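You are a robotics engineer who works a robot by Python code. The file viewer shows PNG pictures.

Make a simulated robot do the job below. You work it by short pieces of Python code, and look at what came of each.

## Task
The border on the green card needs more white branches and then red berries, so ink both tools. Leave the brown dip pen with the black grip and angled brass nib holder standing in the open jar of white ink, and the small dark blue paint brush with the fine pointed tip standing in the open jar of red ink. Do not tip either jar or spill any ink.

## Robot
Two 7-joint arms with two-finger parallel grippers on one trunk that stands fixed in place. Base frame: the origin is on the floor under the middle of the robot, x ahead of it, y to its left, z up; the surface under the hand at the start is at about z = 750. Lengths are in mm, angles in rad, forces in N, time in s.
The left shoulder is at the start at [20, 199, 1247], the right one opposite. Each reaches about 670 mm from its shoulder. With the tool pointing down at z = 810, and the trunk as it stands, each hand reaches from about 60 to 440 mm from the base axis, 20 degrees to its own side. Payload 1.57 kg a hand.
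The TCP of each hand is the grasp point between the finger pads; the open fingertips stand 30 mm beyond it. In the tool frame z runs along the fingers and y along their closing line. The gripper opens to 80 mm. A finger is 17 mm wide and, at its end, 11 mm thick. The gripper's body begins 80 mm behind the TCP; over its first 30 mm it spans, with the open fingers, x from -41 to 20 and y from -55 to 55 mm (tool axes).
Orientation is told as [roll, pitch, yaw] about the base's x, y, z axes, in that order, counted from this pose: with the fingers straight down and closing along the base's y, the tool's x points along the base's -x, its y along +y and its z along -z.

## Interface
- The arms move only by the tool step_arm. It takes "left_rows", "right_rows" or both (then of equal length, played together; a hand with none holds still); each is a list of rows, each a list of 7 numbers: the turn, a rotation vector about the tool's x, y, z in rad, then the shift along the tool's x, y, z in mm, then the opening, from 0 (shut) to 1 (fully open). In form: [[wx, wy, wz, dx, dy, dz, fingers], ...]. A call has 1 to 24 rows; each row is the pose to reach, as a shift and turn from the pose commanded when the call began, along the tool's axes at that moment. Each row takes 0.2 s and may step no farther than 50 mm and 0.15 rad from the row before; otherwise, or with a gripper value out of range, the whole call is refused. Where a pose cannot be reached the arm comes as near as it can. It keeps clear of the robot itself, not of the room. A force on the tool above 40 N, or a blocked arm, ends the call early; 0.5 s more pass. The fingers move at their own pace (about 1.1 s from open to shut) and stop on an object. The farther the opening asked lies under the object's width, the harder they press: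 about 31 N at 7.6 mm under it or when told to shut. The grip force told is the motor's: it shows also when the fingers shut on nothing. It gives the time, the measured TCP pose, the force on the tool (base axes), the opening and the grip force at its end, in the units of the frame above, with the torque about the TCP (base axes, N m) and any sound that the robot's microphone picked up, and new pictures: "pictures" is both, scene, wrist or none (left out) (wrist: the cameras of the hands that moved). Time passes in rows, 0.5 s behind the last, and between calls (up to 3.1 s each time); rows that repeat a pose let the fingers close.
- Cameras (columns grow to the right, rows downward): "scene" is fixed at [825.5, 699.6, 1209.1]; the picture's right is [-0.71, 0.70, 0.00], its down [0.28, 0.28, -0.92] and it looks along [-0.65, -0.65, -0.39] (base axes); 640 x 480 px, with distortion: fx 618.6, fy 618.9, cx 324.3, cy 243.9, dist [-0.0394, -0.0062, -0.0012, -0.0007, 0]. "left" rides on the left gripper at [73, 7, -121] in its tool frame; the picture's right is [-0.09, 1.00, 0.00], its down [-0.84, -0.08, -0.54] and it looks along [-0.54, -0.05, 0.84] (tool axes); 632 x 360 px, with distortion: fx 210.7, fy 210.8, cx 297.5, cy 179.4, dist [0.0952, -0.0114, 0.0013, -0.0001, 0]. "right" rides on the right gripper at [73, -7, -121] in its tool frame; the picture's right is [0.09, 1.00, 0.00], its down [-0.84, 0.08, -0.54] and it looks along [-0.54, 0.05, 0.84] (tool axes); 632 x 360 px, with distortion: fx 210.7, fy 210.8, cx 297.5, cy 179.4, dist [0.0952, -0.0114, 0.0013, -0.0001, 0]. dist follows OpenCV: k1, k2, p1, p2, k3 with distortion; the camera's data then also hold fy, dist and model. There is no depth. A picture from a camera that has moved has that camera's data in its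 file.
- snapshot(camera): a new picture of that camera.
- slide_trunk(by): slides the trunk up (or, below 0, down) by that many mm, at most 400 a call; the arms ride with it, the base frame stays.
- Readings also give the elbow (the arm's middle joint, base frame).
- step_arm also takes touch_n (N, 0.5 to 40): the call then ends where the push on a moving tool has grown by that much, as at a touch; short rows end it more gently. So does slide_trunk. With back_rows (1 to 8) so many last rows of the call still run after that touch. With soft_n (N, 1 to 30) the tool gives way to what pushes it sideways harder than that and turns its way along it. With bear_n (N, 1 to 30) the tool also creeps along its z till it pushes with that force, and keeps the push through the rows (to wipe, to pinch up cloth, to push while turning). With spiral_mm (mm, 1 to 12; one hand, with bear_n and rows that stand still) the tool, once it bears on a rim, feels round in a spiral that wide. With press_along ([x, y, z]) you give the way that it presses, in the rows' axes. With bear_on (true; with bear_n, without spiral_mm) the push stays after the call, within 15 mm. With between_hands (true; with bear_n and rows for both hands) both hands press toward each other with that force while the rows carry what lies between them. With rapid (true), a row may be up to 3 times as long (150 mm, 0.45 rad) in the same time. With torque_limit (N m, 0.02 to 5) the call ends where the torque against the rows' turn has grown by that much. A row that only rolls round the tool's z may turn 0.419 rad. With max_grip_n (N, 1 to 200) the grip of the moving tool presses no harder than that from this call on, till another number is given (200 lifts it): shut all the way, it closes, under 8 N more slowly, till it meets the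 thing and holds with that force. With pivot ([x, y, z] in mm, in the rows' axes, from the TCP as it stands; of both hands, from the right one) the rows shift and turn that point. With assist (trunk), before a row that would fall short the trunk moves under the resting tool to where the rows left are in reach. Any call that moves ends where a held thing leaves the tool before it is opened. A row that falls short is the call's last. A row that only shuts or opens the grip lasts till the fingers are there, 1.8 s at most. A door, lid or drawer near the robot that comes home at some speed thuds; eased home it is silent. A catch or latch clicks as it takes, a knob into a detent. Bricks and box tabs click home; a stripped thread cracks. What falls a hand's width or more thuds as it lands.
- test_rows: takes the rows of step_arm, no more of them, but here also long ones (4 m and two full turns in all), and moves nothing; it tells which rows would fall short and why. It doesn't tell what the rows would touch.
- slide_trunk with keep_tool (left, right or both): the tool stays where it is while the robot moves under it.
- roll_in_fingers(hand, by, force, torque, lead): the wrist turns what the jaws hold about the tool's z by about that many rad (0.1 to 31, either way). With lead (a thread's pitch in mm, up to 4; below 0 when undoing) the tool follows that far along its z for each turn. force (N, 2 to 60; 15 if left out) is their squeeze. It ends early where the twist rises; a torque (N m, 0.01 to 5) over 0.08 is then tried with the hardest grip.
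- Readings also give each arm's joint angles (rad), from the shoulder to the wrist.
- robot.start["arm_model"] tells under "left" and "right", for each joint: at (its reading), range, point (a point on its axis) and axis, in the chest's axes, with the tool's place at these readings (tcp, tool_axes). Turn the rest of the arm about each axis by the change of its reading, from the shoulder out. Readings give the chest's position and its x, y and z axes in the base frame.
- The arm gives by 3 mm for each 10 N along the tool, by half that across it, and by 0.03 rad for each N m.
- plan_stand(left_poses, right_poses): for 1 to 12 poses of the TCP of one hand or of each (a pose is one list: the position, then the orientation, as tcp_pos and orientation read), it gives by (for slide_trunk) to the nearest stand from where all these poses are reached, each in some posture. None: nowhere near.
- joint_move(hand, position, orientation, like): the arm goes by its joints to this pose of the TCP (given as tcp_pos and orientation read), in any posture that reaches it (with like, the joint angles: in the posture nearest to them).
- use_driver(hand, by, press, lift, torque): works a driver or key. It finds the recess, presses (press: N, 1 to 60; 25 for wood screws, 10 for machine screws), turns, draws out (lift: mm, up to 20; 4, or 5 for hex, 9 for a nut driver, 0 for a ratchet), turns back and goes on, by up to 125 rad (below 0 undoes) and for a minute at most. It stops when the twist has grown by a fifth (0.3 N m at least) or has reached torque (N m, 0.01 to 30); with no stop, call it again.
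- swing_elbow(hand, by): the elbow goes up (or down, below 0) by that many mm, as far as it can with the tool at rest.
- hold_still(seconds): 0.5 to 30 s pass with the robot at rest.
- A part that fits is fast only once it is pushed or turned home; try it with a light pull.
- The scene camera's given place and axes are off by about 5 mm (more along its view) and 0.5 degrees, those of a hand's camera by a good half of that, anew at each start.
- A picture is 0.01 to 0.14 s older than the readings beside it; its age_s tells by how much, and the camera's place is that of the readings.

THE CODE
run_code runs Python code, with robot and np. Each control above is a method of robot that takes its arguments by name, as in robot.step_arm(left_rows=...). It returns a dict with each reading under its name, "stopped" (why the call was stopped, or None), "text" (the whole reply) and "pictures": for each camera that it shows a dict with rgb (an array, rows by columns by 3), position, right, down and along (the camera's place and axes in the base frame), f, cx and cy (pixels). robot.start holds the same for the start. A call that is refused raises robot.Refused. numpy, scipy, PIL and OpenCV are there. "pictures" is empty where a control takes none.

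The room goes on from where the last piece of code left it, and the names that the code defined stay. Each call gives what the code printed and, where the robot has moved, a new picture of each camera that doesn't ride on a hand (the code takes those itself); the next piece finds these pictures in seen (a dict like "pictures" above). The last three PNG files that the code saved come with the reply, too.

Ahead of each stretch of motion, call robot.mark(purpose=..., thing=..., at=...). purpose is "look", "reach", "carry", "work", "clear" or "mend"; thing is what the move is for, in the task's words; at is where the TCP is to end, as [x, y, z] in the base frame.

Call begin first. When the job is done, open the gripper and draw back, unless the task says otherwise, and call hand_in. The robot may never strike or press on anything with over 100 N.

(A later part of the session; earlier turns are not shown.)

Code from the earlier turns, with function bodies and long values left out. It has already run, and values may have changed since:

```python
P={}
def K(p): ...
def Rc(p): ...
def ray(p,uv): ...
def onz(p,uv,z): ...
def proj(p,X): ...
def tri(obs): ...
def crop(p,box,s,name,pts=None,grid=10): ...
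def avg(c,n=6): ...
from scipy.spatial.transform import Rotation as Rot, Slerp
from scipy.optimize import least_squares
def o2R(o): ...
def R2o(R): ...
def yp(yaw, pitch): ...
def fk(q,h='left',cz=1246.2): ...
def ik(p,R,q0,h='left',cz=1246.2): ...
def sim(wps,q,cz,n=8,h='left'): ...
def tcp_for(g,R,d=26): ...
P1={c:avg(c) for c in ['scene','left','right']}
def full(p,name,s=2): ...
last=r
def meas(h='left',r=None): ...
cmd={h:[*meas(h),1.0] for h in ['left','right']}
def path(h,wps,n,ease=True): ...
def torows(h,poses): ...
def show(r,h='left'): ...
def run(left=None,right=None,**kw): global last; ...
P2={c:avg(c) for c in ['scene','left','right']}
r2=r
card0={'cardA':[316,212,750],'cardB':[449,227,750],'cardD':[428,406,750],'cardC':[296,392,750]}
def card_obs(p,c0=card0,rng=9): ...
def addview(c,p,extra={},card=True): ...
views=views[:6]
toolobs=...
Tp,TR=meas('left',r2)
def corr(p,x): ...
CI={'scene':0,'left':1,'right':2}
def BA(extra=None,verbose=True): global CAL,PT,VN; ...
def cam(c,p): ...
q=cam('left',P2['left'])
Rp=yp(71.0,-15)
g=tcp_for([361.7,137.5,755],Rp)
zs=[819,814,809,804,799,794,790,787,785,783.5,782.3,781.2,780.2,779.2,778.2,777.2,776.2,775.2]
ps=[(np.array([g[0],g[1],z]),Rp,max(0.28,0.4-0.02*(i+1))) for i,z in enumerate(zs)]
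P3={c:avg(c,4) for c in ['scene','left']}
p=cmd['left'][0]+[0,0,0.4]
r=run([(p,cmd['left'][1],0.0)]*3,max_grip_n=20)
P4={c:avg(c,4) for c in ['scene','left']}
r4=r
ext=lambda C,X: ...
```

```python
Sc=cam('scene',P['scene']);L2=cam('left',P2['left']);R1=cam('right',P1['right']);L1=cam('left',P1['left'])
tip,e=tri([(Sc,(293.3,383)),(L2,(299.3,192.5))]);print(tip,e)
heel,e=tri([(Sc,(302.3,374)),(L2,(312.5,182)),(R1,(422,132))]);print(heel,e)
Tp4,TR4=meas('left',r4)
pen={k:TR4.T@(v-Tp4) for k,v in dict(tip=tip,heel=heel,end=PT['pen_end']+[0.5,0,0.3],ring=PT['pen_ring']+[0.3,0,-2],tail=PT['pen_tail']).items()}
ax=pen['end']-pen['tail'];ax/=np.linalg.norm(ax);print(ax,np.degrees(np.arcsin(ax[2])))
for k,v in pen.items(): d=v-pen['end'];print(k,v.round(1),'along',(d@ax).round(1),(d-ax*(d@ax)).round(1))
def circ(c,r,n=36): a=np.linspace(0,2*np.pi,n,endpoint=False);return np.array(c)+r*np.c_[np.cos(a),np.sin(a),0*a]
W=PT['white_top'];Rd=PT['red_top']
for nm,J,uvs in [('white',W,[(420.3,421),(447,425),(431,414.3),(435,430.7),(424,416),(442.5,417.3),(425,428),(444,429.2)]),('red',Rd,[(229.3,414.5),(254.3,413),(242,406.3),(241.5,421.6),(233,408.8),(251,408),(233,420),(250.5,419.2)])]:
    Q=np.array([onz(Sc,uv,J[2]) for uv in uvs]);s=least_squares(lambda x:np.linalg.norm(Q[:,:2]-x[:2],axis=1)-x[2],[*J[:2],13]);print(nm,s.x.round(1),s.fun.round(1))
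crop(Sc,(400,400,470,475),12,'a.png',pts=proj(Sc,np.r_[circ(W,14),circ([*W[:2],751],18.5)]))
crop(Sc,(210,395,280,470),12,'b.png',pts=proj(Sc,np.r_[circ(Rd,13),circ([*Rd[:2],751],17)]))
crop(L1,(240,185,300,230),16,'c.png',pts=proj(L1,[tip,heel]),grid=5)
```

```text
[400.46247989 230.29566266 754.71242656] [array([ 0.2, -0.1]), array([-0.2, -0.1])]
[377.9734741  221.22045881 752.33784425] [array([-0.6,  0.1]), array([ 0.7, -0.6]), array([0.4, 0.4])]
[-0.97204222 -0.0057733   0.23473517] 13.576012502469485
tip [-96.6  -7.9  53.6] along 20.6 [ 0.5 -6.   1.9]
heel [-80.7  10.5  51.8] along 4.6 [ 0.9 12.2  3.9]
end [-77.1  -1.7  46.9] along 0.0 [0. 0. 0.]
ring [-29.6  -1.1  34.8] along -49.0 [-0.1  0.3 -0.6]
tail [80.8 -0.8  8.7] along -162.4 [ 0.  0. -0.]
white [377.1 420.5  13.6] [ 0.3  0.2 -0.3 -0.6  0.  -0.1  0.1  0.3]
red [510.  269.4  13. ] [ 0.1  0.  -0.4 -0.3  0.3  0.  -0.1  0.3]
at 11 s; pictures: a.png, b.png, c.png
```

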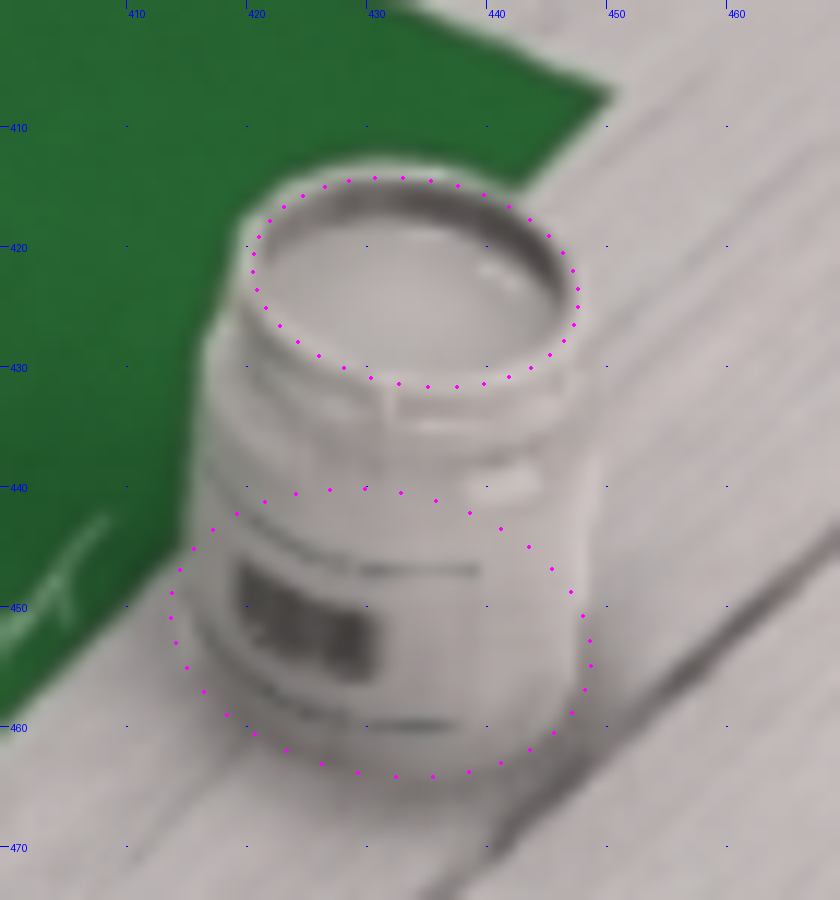

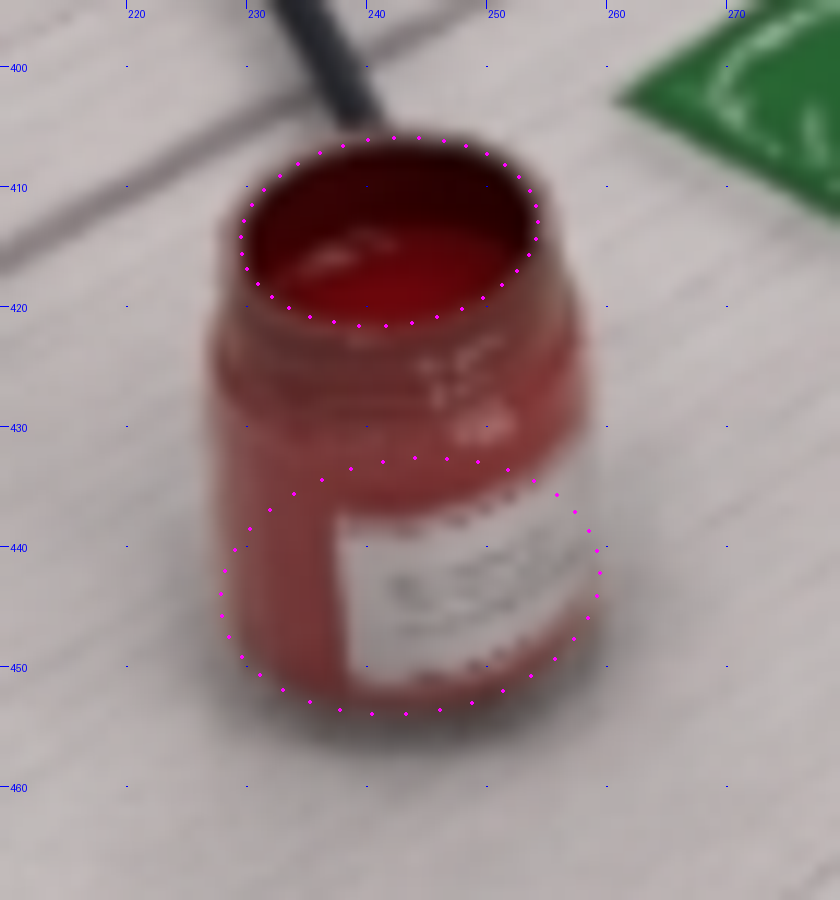

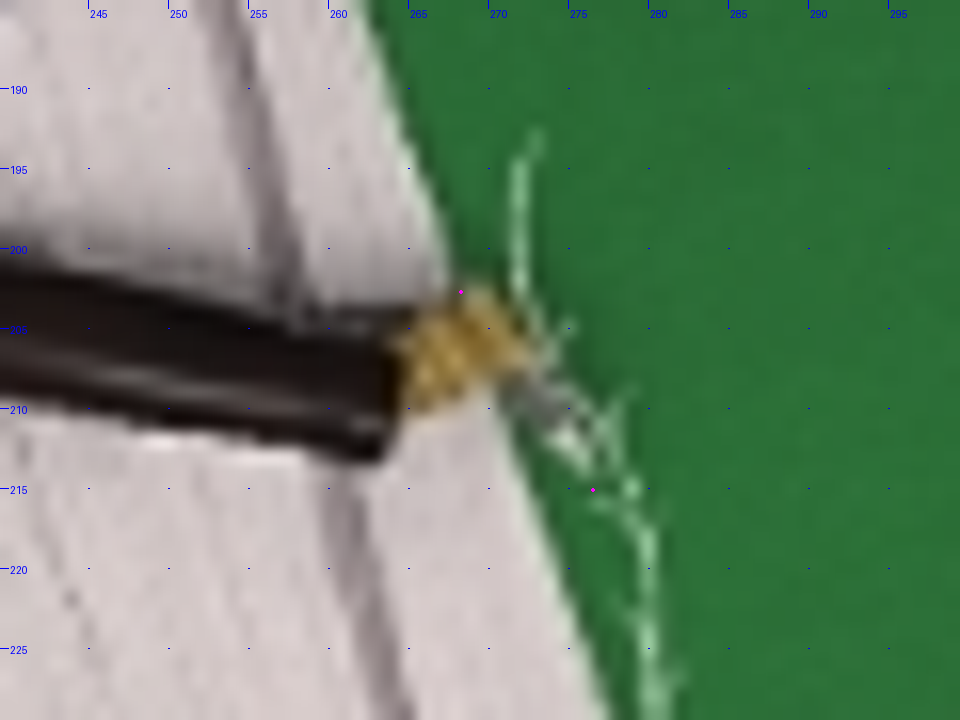

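```python
W=np.array([377.3,420.9,790.])
# reference point: middle of the head's width, at the level of the nib tip
ref=pen['end']+ax*20.6+np.array([0.2,3.3,1.0])
def penpose(yaw,lean,off,z):
    R=yp(yaw,90-13.6-lean);u=-np.array([np.cos(np.radians(yaw)),np.sin(np.radians(yaw)),0])
    return np.array([W[0],W[1],z])+u*off-R@ref,R
YW=142
pw,Rw=penpose(YW,10,0,808)
p0=cmd['left'][0]
wps=[(p0+[0,3,35],cmd['left'][1],0),([362,215,880],yp(92,14),0),([364,350,935],yp(125,50),0),(pw,Rw,0)]
ps=path('left',wps,22)
for p,R,g in ps[::2]+ps[-1:]:print(p.round(),(p+R@pen['tip']).round(),(p+R@pen['tail']).round())
print(robot.test_rows(left_rows=torows('left',ps))['text'])
pf,Rf=penpose(YW,23,-10,757)
print(robot.test_rows(left_rows=torows('left',ps+[(pf,Rf,0)]))['text'])
_=sim([(str(i),w[0],w[1]) for i,w in enumerate(wps)]+[('f',pf,Rf)],np.array(last['left_joint angles']),1085.5)
```

```text
[358. 132. 790.] [400. 230. 763.] [334.  60. 760.]
[358. 135. 821.] [399. 234. 792.] [336.  62. 794.]
[359. 155. 846.] [387. 251. 799.] [345.  76. 831.]
[361. 187. 865.] [376. 277. 803.] [356. 105. 864.]
[362. 219. 882.] [366. 298. 805.] [367. 138. 894.]
[363. 249. 900.] [361. 317. 812.] [377. 173. 924.]
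[363. 281. 917.] [357. 335. 820.] [386. 212. 953.]
[363. 315. 930.] [357. 353. 826.] [393. 255. 977.]
[364. 350. 935.] [358. 372. 826.] [398. 303. 991.]
[367. 388. 930.] [369. 398. 820.] [401. 352. 994.]
[370. 421. 920.] [381. 422. 810.] [403. 395. 990.]
[371. 428. 918.] [384. 428. 808.] [403. 404. 988.]
left hand would fall short: row 22 (row 22: joint 3, 5 at its end (1 is at the shoulder); short by 7.0 mm and 0.035 rad; another posture of the arm reaches the last pose; with assist the robot looks for a place from which the rows are in reach)
left hand would fall short: row 22, 23 (row 22: joint 3, 5 at its end (1 is at the shoulder); short by 7.0 mm and 0.035 rad; another posture of the arm reaches the last pose; with assist the robot looks for a place from which the rows are in reach)
0 [ 1.22  0.44 -1.38  1.67  1.08 -1.84  2.4 ] err 0.0 min|q6| 1.74 el [ 235.  278. 1012.] wr [ 341.   83. 1020.]
1 [ 1.15  0.92 -0.98  1.68  1.53 -1.68  2.29] err 0.0 min|q6| 1.68 el [ 174.  376. 1032.] wr [ 360.  266. 1084.]
2 [ 0.74  1.52 -0.76  1.45  2.35 -1.16  1.91] err 0.0 min|q6| 1.16 el [  54.  437. 1076.] wr [ 272.  482. 1070.]
3 [ 2.29  1.65 -2.57  1.24  2.86 -0.98  1.5 ] err 3.2 min|q6| 0.98 el [  30.  438. 1065.] wr [ 217.  543. 1004.]
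f [ 1.41  1.5  -1.83  1.21  2.76 -0.87  1.58] err 3.5 min|q6| 0.87 el [  62.  436. 1072.] wr [250. 522. 991.]
at 11 s; pictures: scene
```

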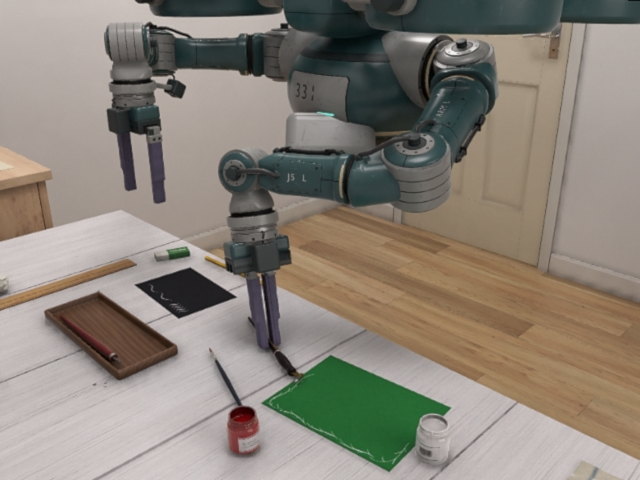

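```python
for YW,ln in [(142,18),(150,18),(155,18),(150,14)]:
    pw,Rw=penpose(YW,ln,18*np.tan(np.radians(ln)),808)
    wps=[(p0+[0,3,35],cmd['left'][1],0),([363,215,880],yp(94,11),0),([374,345,930],yp(YW-18,43),0),(pw,Rw,0)]
    ps=path('left',wps,20)
    pf,Rf=penpose(YW,23,-10,757);pm,Rm=penpose(YW,ln,-5,775)
    back=pf-Rf[:,2]*70
    print(YW,ln,pw.round(),robot.test_rows(left_rows=torows('left',ps+[(pm,Rm,0),(pf,Rf,0),(back,Rf,0)]))['text'])
    _=sim([(str(i),w[0],w[1]) for i,w in enumerate(wps)]+[('m',pm,Rm),('f',pf,Rf),('b',back,Rf)],np.array(last['left_joint angles']),1085.5)
```

```text
142 18 [387. 415. 918.] every row is in reach
0 [ 1.22  0.44 -1.38  1.67  1.08 -1.84  2.4 ] err 0.0 min|q6| 1.74 el [ 235.  278. 1012.] wr [ 341.   83. 1020.]
1 [ 1.17  0.9  -1.    1.69  1.48 -1.71  2.36] err 0.0 min|q6| 1.71 el [ 179.  372. 1033.] wr [ 360.  255. 1086.]
2 [ 0.84  1.41 -0.72  1.44  2.09 -1.28  2.08] err 0.0 min|q6| 1.28 el [  75.  432. 1063.] wr [ 294.  464. 1083.]
3 [ 0.56  1.55 -0.8   1.27  2.67 -0.93  1.7 ] err 0.0 min|q6| 0.93 el [  48.  438. 1076.] wr [ 246.  525. 1028.]
m [ 0.48  1.52 -0.83  1.21  2.78 -0.92  1.55] err 0.0 min|q6| 0.92 el [  50.  437. 1067.] wr [238. 532. 995.]
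f [ 0.51  1.47 -0.81  1.21  2.59 -0.9   1.67] err 0.0 min|q6| 0.9 el [  56.  435. 1058.] wr [250. 522. 991.]
b [ 0.47  1.7  -0.89  1.22  2.85 -1.02  1.53] err 0.0 min|q6| 0.91 el [  30.  439. 1102.] wr [ 205.  557. 1033.]
150 18 [388. 416. 918.] every row is in reach
0 [ 1.22  0.44 -1.38  1.67  1.08 -1.84  2.4 ] err 0.0 min|q6| 1.74 el [ 235.  278. 1012.] wr [ 341.   83. 1020.]
1 [ 1.17  0.9  -1.    1.69  1.48 -1.71  2.36] err 0.0 min|q6| 1.71 el [ 179.  372. 1033.] wr [ 360.  255. 1086.]
2 [ 0.81  1.51 -0.78  1.58  2.1  -1.1   2.22] err 0.0 min|q6| 1.1 el [  56.  437. 1077.] wr [ 278.  452. 1083.]
3 [ 0.69  1.66 -1.02  1.46  2.76 -0.69  1.75] err 0.0 min|q6| 0.69 el [  31.  439. 1093.] wr [ 233.  506. 1028.]
m [ 1.07  1.63 -1.49  1.42  2.86 -0.68  1.58] err 0.0 min|q6| 0.68 el [  32.  439. 1081.] wr [224. 511. 995.]
f [ 1.01  1.58 -1.42  1.4   2.69 -0.66  1.73] err 0.0 min|q6| 0.66 el [  42.  438. 1076.] wr [237. 504. 991.]
b [ 0.99  1.79 -1.37  1.47  2.75 -0.8   1.69] err 0.0 min|q6| 0.68 el [  -0.  438. 1105.] wr [ 188.  532. 1033.]
155 18 [389. 417. 918.] every row is in reach
0 [ 1.22  0.44 -1.38  1.67  1.08 -1.84  2.4 ] err 0.0 min|q6| 1.74 el [ 235.  278. 1012.] wr [ 341.   83. 1020.]
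1 [ 1.17  0.9  -1.    1.69  1.48 -1.71  2.36] err 0.0 min|q6| 1.71 el [ 179.  372. 1033.] wr [ 360.  255. 1086.]
2 [ 0.81  1.57 -0.82  1.67  2.09 -0.99  2.33] err 0.0 min|q6| 0.99 el [  47.  438. 1085.] wr [ 269.  443. 1083.]
3 [ 0.79  1.7  -1.13  1.56  2.73 -0.55  1.83] err 0.0 min|q6| 0.55 el [  22.  439. 1099.] wr [ 226.  493. 1028.]
m [ 1.05  1.67 -1.49  1.53  2.86 -0.54  1.64] err 0.0 min|q6| 0.53 el [  22.  440. 1086.] wr [217. 497. 995.]
f [ 0.97  1.62 -1.4   1.5   2.66 -0.53  1.82] err 0.0 min|q6| 0.53 el [  34.  439. 1081.] wr [230. 491. 991.]
b [ 0.98  1.86 -1.39  1.6   2.74 -0.66  1.76] err 0.0 min|q6| 0.54 el [ -13.  436. 1113.] wr [ 179.  515. 1033.]
150 14 [380. 421. 918.] every row is in reach
0 [ 1.22  0.44 -1.38  1.67  1.08 -1.84  2.4 ] err 0.0 min|q6| 1.74 el [ 235.  278. 1012.] wr [ 341.   83. 1020.]
1 [ 1.17  0.9  -1.    1.69  1.48 -1.71  2.36] err 0.0 min|q6| 1.71 el [ 179.  372. 1033.] wr [ 360.  255. 1086.]
2 [ 0.81  1.51 -0.78  1.58  2.1  -1.1   2.22] err 0.0 min|q6| 1.1 el [  56.  437. 1077.] wr [ 278.  452. 1083.]
3 [ 1.21  1.67 -1.55  1.45  2.86 -0.71  1.62] err 0.1 min|q6| 0.71 el [  22.  440. 1085.] wr [ 219.  514. 1016.]
m [ 2.    1.68 -2.38  1.4   2.86 -0.72  1.52] err 0.0 min|q6| 0.71 el [  20.  439. 1065.] wr [211. 519. 982.]
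f [ 1.82  1.58 -2.22  1.4   2.67 -0.67  1.74] err 0.0 min|q6| 0.67 el [  41.  438. 1074.] wr [237. 504. 991.]
b [ 1.73  1.8  -1.9   1.47  2.43 -0.9   1.89] err 0.0 min|q6| 0.69 el [  -9.  437. 1072.] wr [ 188.  532. 1033.]
at 11 s; pictures: scene
```

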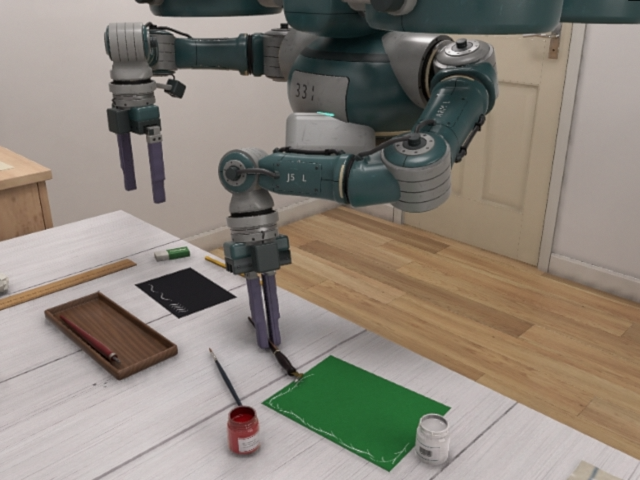

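```python
YW,ln=146,19
pw,Rw=penpose(YW,ln,15*np.tan(np.radians(ln)),805)
wps=[(p0+[0,3,35],cmd['left'][1],0),([363,215,880],yp(94,11),0),([376,345,927],yp(YW-18,42),0),(pw,Rw,0)]
ps=path('left',wps,20)
print([ (p+R@pen['tip']).round().tolist() for p,R,g in ps])
robot.mark(purpose='carry',thing='brown dip pen',at=list(map(float,pw)))
r=run(ps)
P5={c:avg(c) for c in ['scene','left']};r5=r
def penview(PP,r,box=(385,330,475,470),s=8):
    Tp_,TR_=meas('left',r);X=[Tp_+TR_@v for v in pen.values()]
    q=cam('scene',PP['scene']);crop(q,box,s,'a.png',pts=proj(q,np.r_[X,circ(W,13.6)]))
    q=cam('left',PP['left']);crop(q,(240,130,380,270),8,'b.png',pts=proj(q,np.r_[X,circ(W,13.6),circ([*W[:2],751],18.5)]));full(q,'c.png')
penview(P5,r5)
```

```text
[[400.0, 230.0, 763.0], [400.0, 232.0, 779.0], [397.0, 235.0, 793.0], [390.0, 244.0, 799.0], [384.0, 258.0, 803.0], [377.0, 272.0, 805.0], [371.0, 287.0, 807.0], [365.0, 299.0, 809.0], [362.0, 311.0, 812.0], [359.0, 322.0, 815.0], [357.0, 333.0, 818.0], [357.0, 344.0, 821.0], [357.0, 355.0, 823.0], [358.0, 366.0, 824.0], [359.0, 376.0, 823.0], [364.0, 387.0, 820.0], [371.0, 399.0, 816.0], [379.0, 412.0, 811.0], [385.0, 421.0, 807.0], [388.0, 425.0, 805.0]]
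stopped None {'tcp_pos': [389.9, 416.3, 914.3], 'orientation': [0.004, 1.003, 2.55], 'ft_force': [-0.2, 0.8, -0.1], 'torque': [-0.02, 0.0, -0.02], 'finger_gap': 6.2, 'gripper_force': 26.3, 'joint angles': [0.59, 1.593, -0.864, 1.36, 2.679, -0.81, 1.754], 'elbow': [43.2, 438.3, 1085.0], "joints allow a turn about the tool's z of": [4.712, -1.222]} chest [0.2, 1.0, 1085.5]
 cmd [388.9 414.9 915. ] [0.    1.002 2.548]
at 16 s; pictures: scene, a.png, b.png, c.png
```

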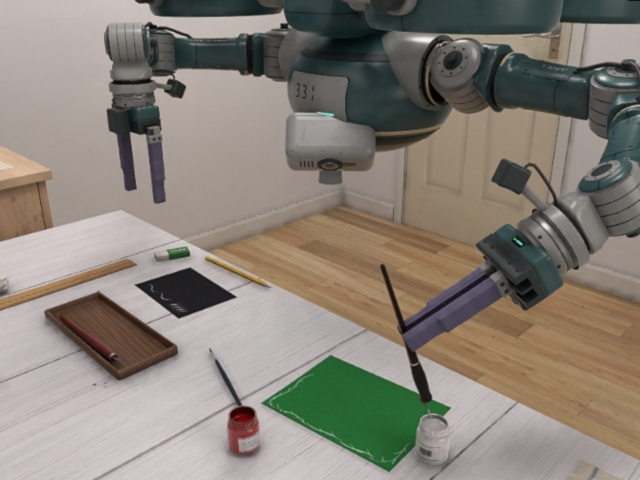

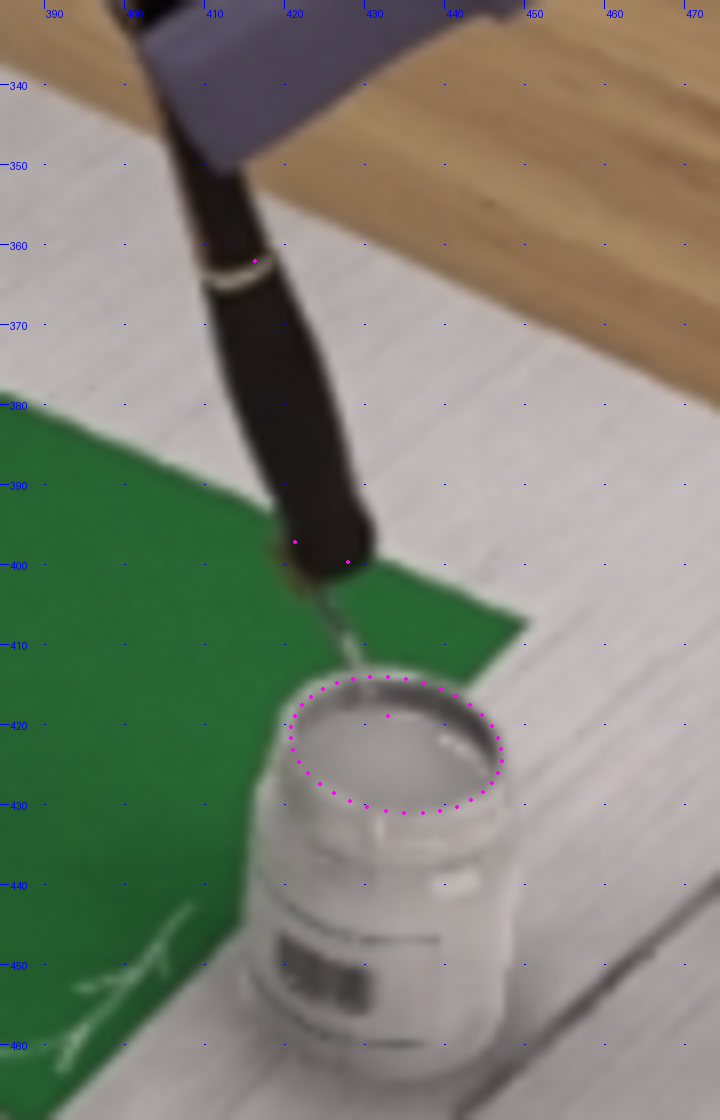

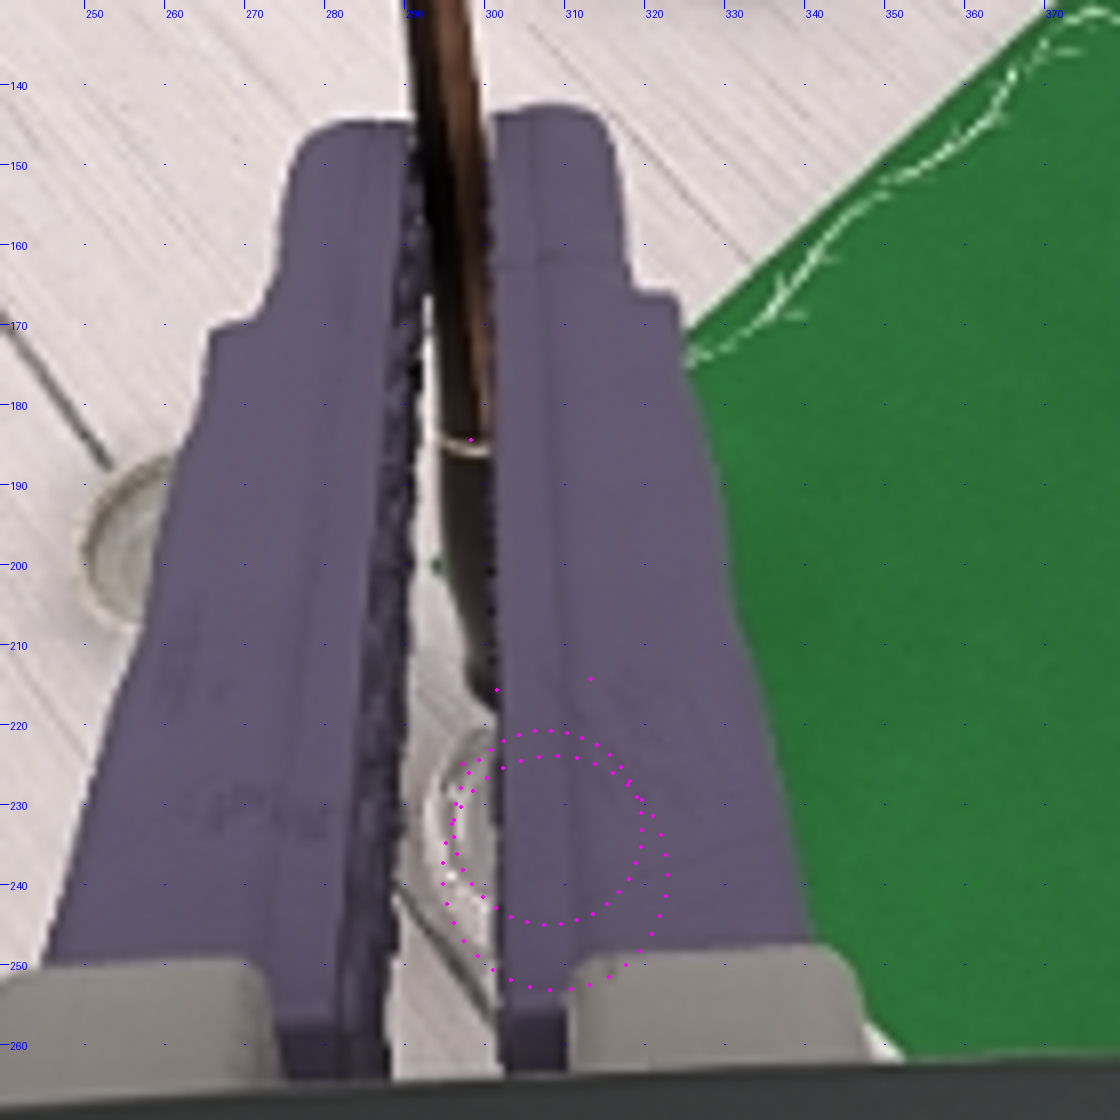

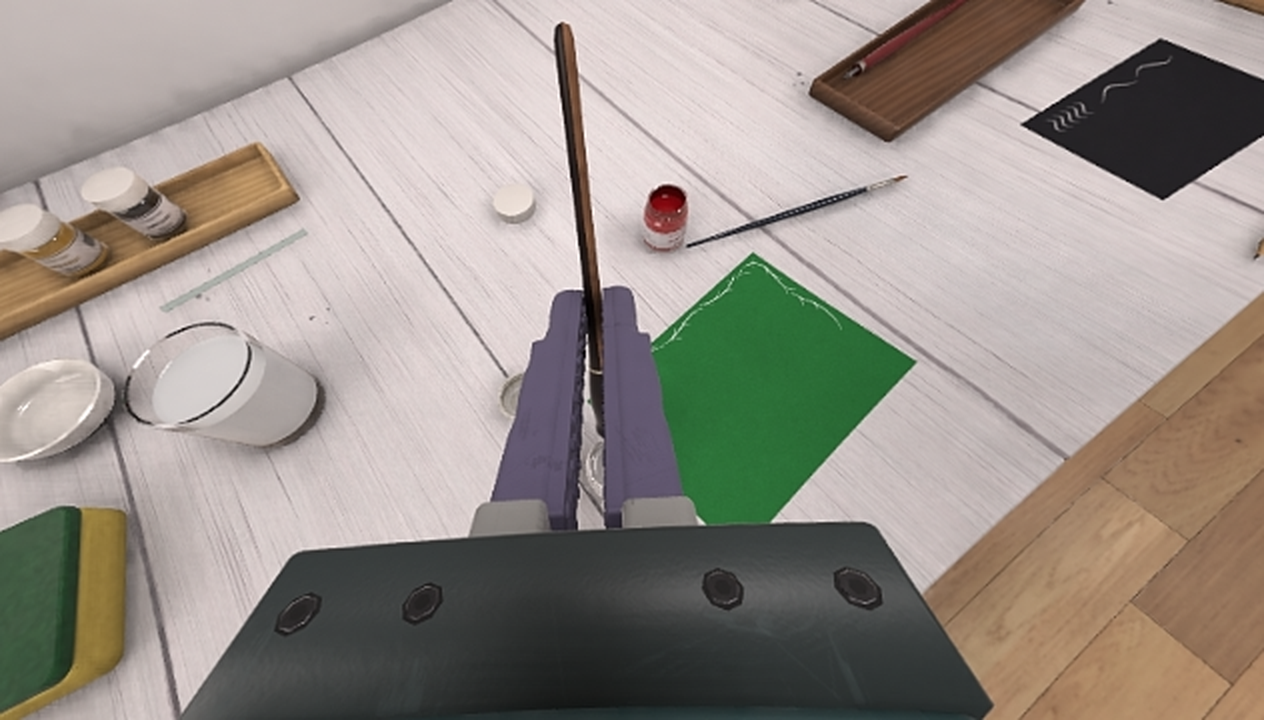

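```python
addview('left',P5['left'],{'red_top':(333.6,98.6),'brush_tip':(453.3,88),'brush_tail':(343.3,122.6)})
BA(ext)
L5=corr(P5['left'],CAL[1]+VN[-1]);Sc=cam('scene',P5['scene']);print(VN[-1].round(4))
Tp5,TR5=meas('left',r5)
for k,a,b in [('tail',(382.3,264.3),(281.3,12.3)),('ring',(414,362),(299.2,184.3)),('end',(425.6,398),(302.5,214.5))]:
    X,e=tri([(Sc,a),(L5,b)]);print(k,X.round(1),e,'vs model',(X-Tp5-TR5@pen[k]).round(1),'tool',(TR5.T@(X-Tp5)).round(1))
W=PT['white_top'].copy()
crop(L5,(280,195,330,260),16,'a.png',pts=proj(L5,np.r_[circ(W,13.6),circ([*W[:2],775],18.5),[PT['cardD']]]),grid=5)
crop(Sc,(410,385,455,435),20,'b.png',grid=5)
crop(L5,(315,80,465,135),9,'c.png',pts=proj(L5,np.r_[circ(PT['red_top'],13),[PT[k] for k in ['brush_tip','brush_fer','brush_tail']]]))
```

```text
left {'cardA': array([458.1, 180.6]), 'cardB': array([375.8, 125.8])}
scene {'cardA': [-0.1, -0.2], 'cardB': [-0.5, 0.1], 'cardD': [-0.1, 0.2], 'cardC': [-0.1, -0.1], 'pen_tail': [0.1, 0.0], 'pen_ring': [0.9, -0.1], 'pen_end': [0.2, 0.0], 'brush_tip': [0.1, 0.3], 'brush_fer': [0.9, 0.1], 'red_top': [0.0, -0.1], 'white_top': [0.6, -0.1]}
left {'cardA': [-0.1, 0.0], 'cardB': [-0.0, -0.0], 'cardD': [0.1, -0.3], 'cardC': [-0.0, -0.0], 'pen_tail': [-0.1, 0.3], 'pen_ring': [0.1, 0.6], 'pen_end': [-0.0, 0.1], 'brush_tail': [0.0, -0.0], 'red_top': [0.0, 0.3], 'white_top': [-0.3, 0.7]}
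right {'cardA': [-0.2, -0.2], 'cardB': [-0.1, 0.1], 'cardD': [-0.0, 0.0], 'cardC': [-0.0, -0.2], 'pen_tail': [0.3, 0.1], 'pen_ring': [-0.1, 0.4], 'pen_end': [-0.2, 0.0], 'brush_tip': [0.3, -0.2], 'brush_fer': [0.3, -0.1], 'brush_tail': [-0.3, -0.0], 'red_top': [0.3, 0.4], 'white_top': [-0.1, 0.3]}
left {'cardA': [-0.2, 0.1], 'cardB': [-0.2, -0.0], 'cardD': [-0.0, -0.3], 'cardC': [0.2, 0.2]}
right {'cardA': [0.2, 0.0], 'cardB': [0.0, 0.2], 'cardD': [0.0, 0.1], 'cardC': [0.0, -0.0], 'red_top': [-0.4, -0.0], 'white_top': [-0.1, -0.3], 'brush_tail': [0.1, 0.2], 'pen_tail': [0.4, -0.3], 'pen_ring': [-0.6, -0.1]}
left {'cardA': [0.3, 0.2], 'cardB': [0.2, 0.1], 'cardD': [-0.1, -0.2], 'cardC': [-0.1, 0.0], 'pen_ring': [0.1, -0.1], 'brush_tip': [0.1, -0.5], 'brush_fer': [-0.7, -0.1]}
left {'cardA': [-0.2, 0.1], 'cardB': [0.4, -0.0], 'pen_tail': [-0.1, -0.1], 'brush_tip': [-0.1, 0.4]}
left {'cardA': [-0.0, -0.1], 'cardB': [-0.0, 0.1], 'red_top': [0.1, 0.5], 'brush_tip': [0.1, -0.2], 'brush_tail': [0.0, 0.1]}
tool [[0.8, -2.6], [-0.7, -2.2], [0.4, -2.9], [-0.5, -2.6]]
[[-0.6412  0.5469 -2.0744  0.0031  0.012  -0.0023]
 [ 0.2929 -0.8963  4.5977 -0.0026 -0.0007 -0.0052]
 [ 0.9377  1.1592 -0.907  -0.0028 -0.0011  0.0016]]
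{'brush_fer': [438.1, 122.5, 754.7], 'brush_tail': [489.4, 261.7, 750.6], 'brush_tip': [426.4, 89.0, 753.4], 'cardA': [317.7, 212.8, 750.2], 'cardB': [451.6, 227.2, 750.2], 'cardC': [297.9, 392.0, 750.2], 'cardD': [431.5, 406.9, 750.3], 'pen_end': [387.8, 212.8, 756.1], 'pen_ring': [371.5, 166.7, 757.7], 'pen_tail': [334.7, 59.6, 752.3], 'red_top': [510.3, 269.2, 790.9], 'white_top': [377.8, 421.1, 789.9]}
[ 0.0128  0.1938  0.1002 -0.0008  0.     -0.0001]
tail [433.3 386.3 978.1] [array([-0.1, -0.1]), array([-0.1,  0.2])] vs model [ 0.8 -2.2  0.4] tool [82.2  0.6 10.2]
ring [401.8 407.9 869.4] [array([1.1, 0.6]), array([ 0.6, -1.2])] vs model [ 0.2 -1.7 -1.2] tool [-30.    0.2  36.4]
end [389.4 416.7 824.9] [array([1. , 0.4]), array([ 0.5, -0.9])] vs model [ 0.3 -1.9  0.8] tool [-75.7  -0.3  47.6]
at 16 s; pictures: a.png, b.png, c.png
```

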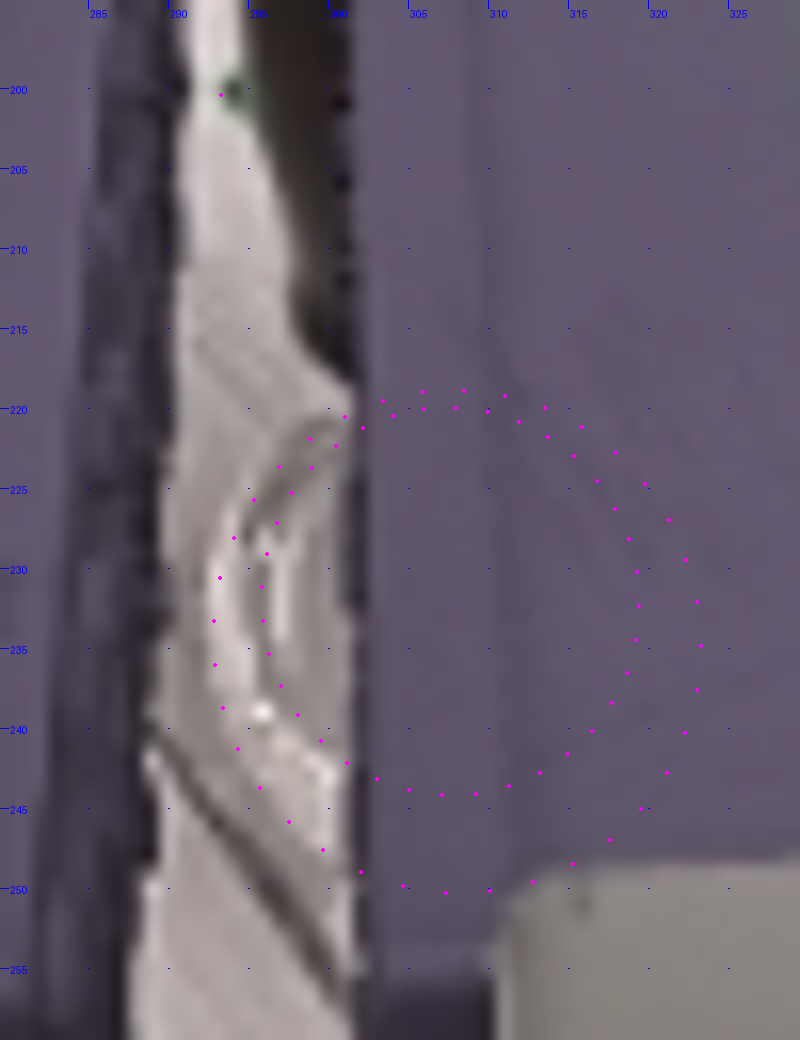

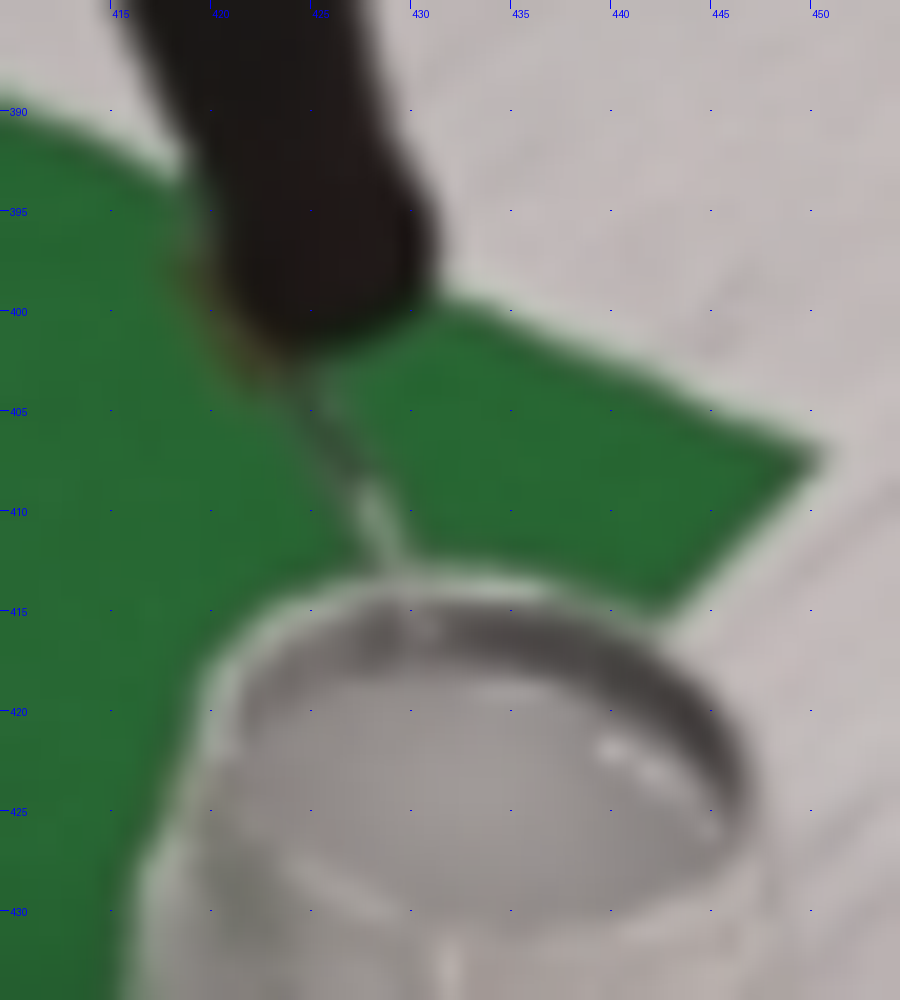

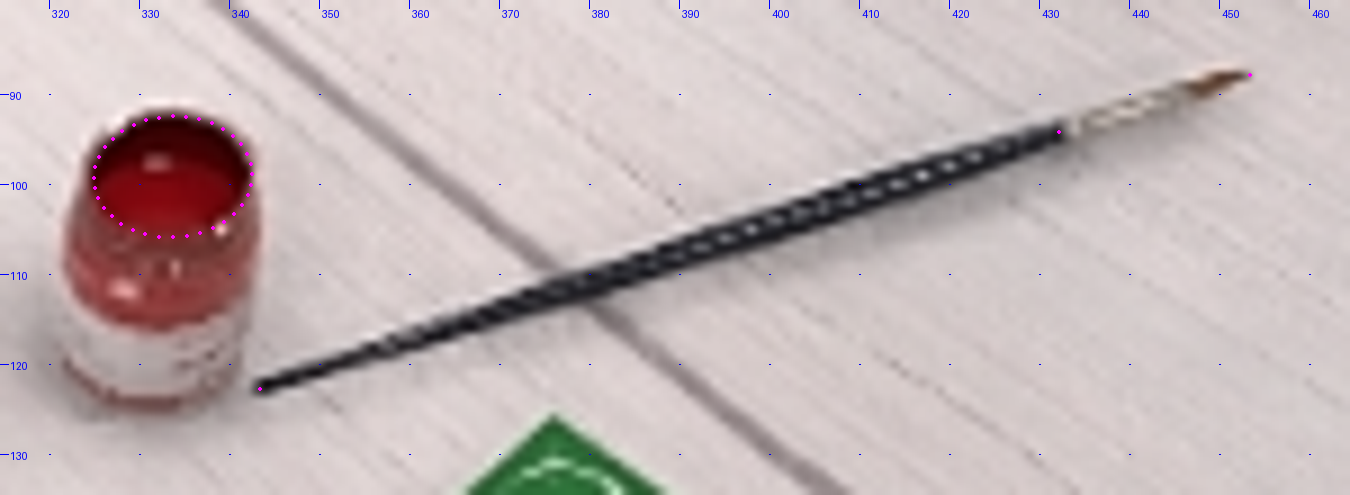

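```python
dlt=np.array([1.2,1.4,0.9])
for k in pen: pen[k]=pen[k]+dlt
ref=ref+dlt;W=np.array([377.7,420.8,790.])
cmd['left']=[*meas('left'),0.0]
def pp(lean,off,z,dy=0):
    p,R=penpose(YW,lean,off,z);return (p+R[:,1]*dy,R,0.0)
ps=path('left',[pp(19,0,790),pp(19,-5.5,775),pp(21.5,-8.8,765,0.7),pp(25.5,-11,757,2.3)],16)
print(robot.test_rows(left_rows=torows('left',ps))['text'])
robot.mark(purpose='carry',thing='brown dip pen',at=list(map(float,ps[-1][0])))
r=run(ps,touch_n=2.5)
P6={c:avg(c) for c in ['scene','left']};r6=r
penview(P6,r6,box=(380,360,470,475),s=9)
```

```text
every row is in reach
stopped None {'tcp_pos': [384.5, 415.5, 865.9], 'orientation': [-0.009, 0.889, 2.542], 'ft_force': [1.5, 0.0, 0.2], 'torque': [0.0, -0.01, -0.03], 'finger_gap': 6.3, 'gripper_force': 26.1, 'joint angles': [0.571, 1.529, -0.908, 1.34, 2.541, -0.77, 1.796], 'elbow': [52.0, 438.5, 1071.3], "joints allow a turn about the tool's z of": [4.712, -1.222]} chest [0.2, 1.0, 1085.5]
 cmd [384.5 416.9 865.1] [-0.     0.888  2.548]
at 19 s; pictures: scene, a.png, b.png, c.png
```

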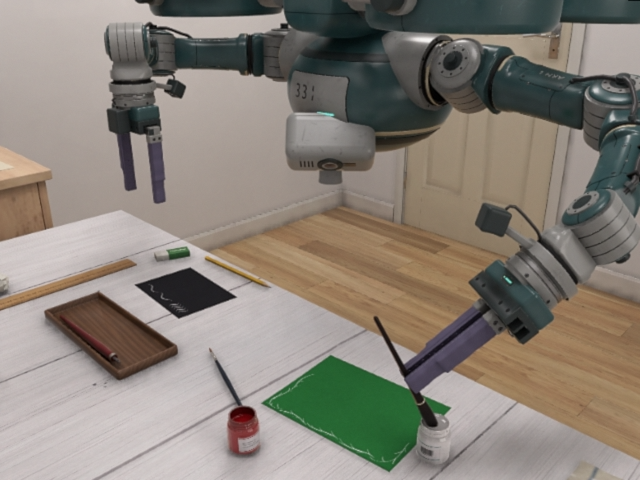

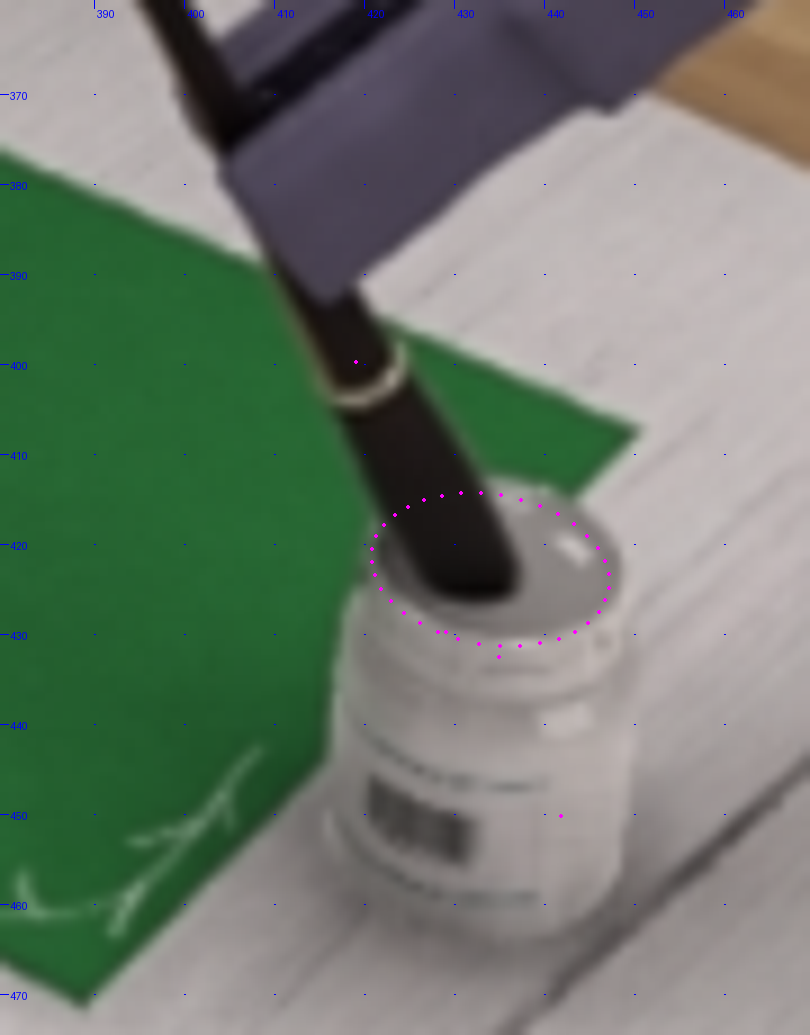

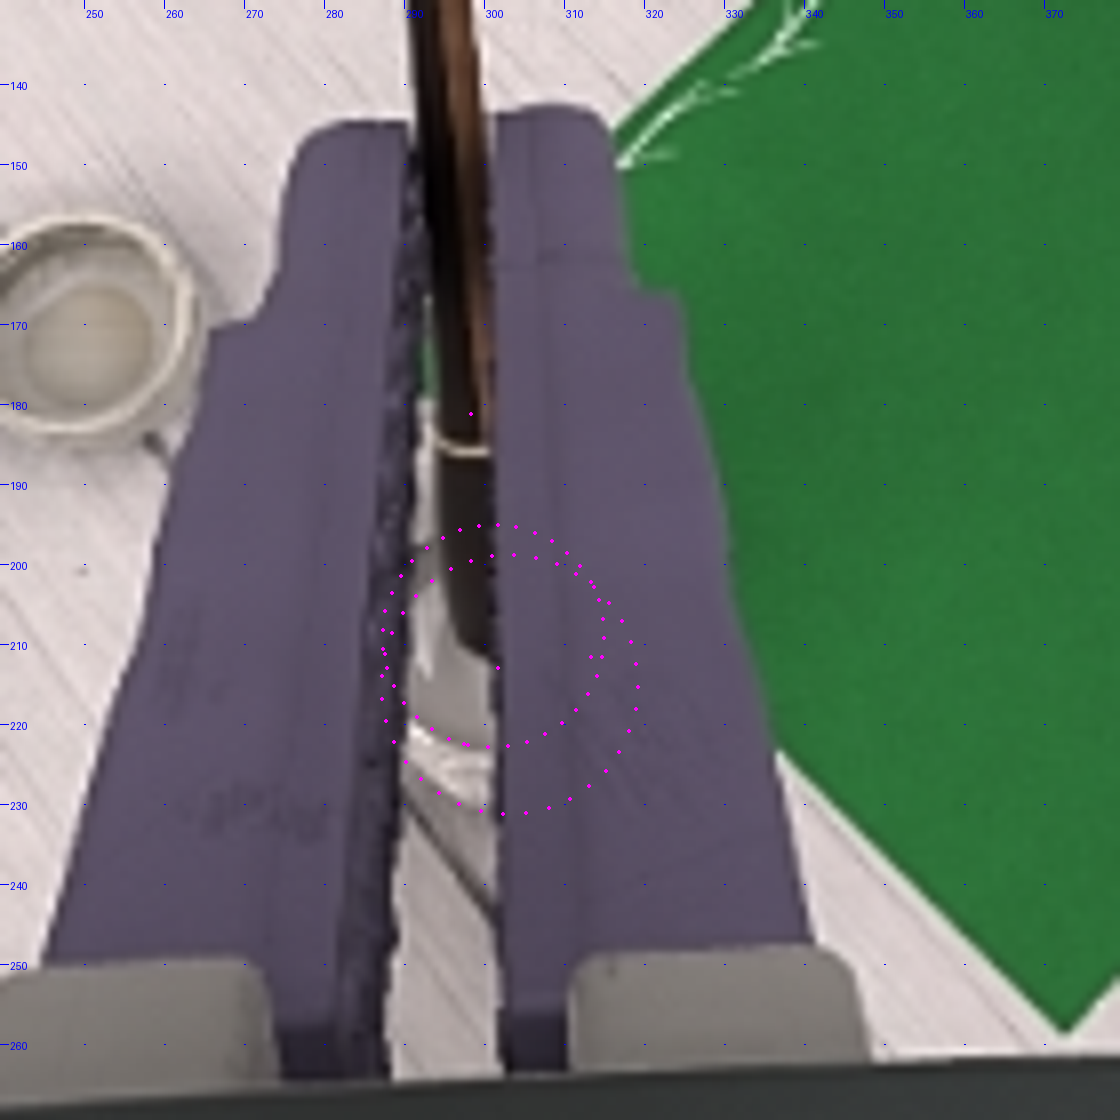

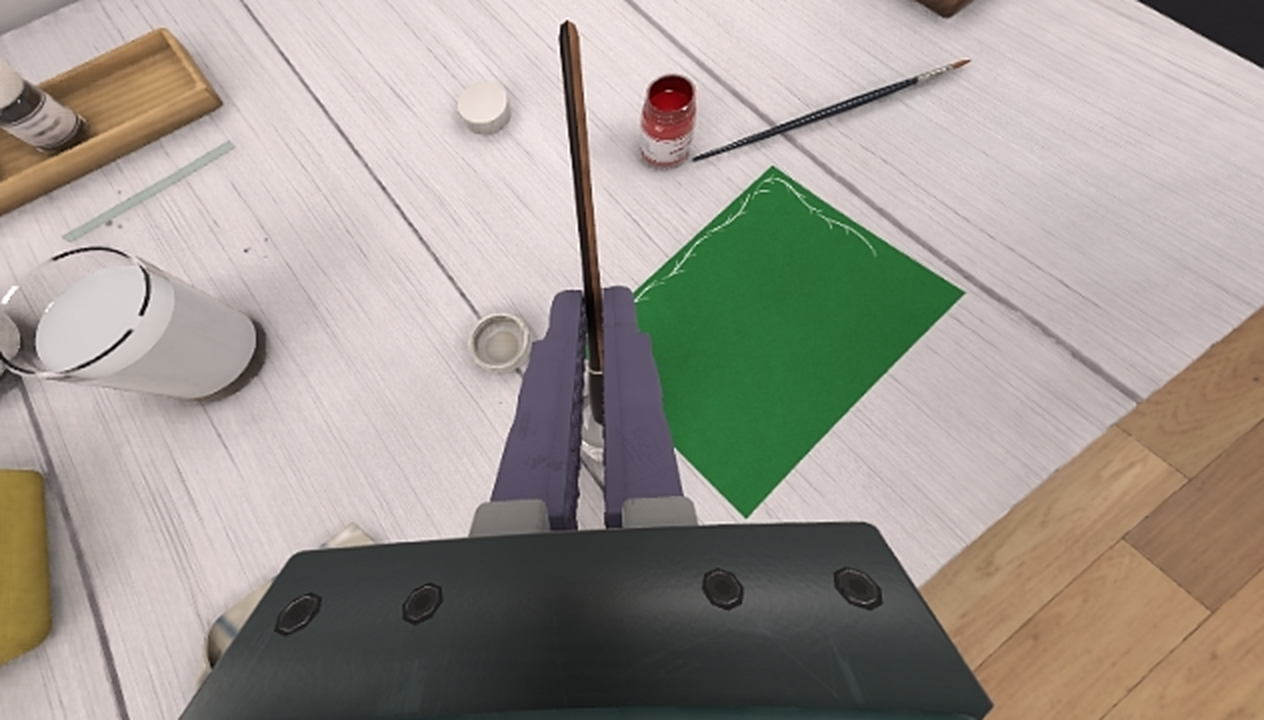

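```python
p,R,_=cmd['left']
robot.mark(purpose='clear',thing='brown dip pen',at=list(map(float,p)))
r=run([(p,R,g) for g in (0.16,0.2,0.24)])
P7={c:avg(c) for c in ['scene','left']};r7=r
crop(P7['scene'],(380,360,470,475),9,'a.png');crop(P7['left'],(240,130,380,270),8,'b.png');full(P7['left'],'c.png')
```

```text
stopped None {'tcp_pos': [384.3, 415.5, 865.8], 'orientation': [-0.009, 0.889, 2.542], 'ft_force': [0.4, 0.5, 0.7], 'mean force': [-0.13, -0.1, -0.26], 'torque': [0.04, 0.0, -0.05], 'finger_gap': 19.4, 'gripper_force': 0.1, 'joint angles': [0.571, 1.529, -0.908, 1.342, 2.541, -0.77, 1.796], 'elbow': [52.0, 438.5, 1071.3], "joints allow a turn about the tool's z of": [4.712, -1.222]} chest [0.2, 1.0, 1085.5]
 cmd [384.5 416.9 865.1] [-0.     0.888  2.548]
at 20 s; pictures: scene, a.png, b.png, c.png
```

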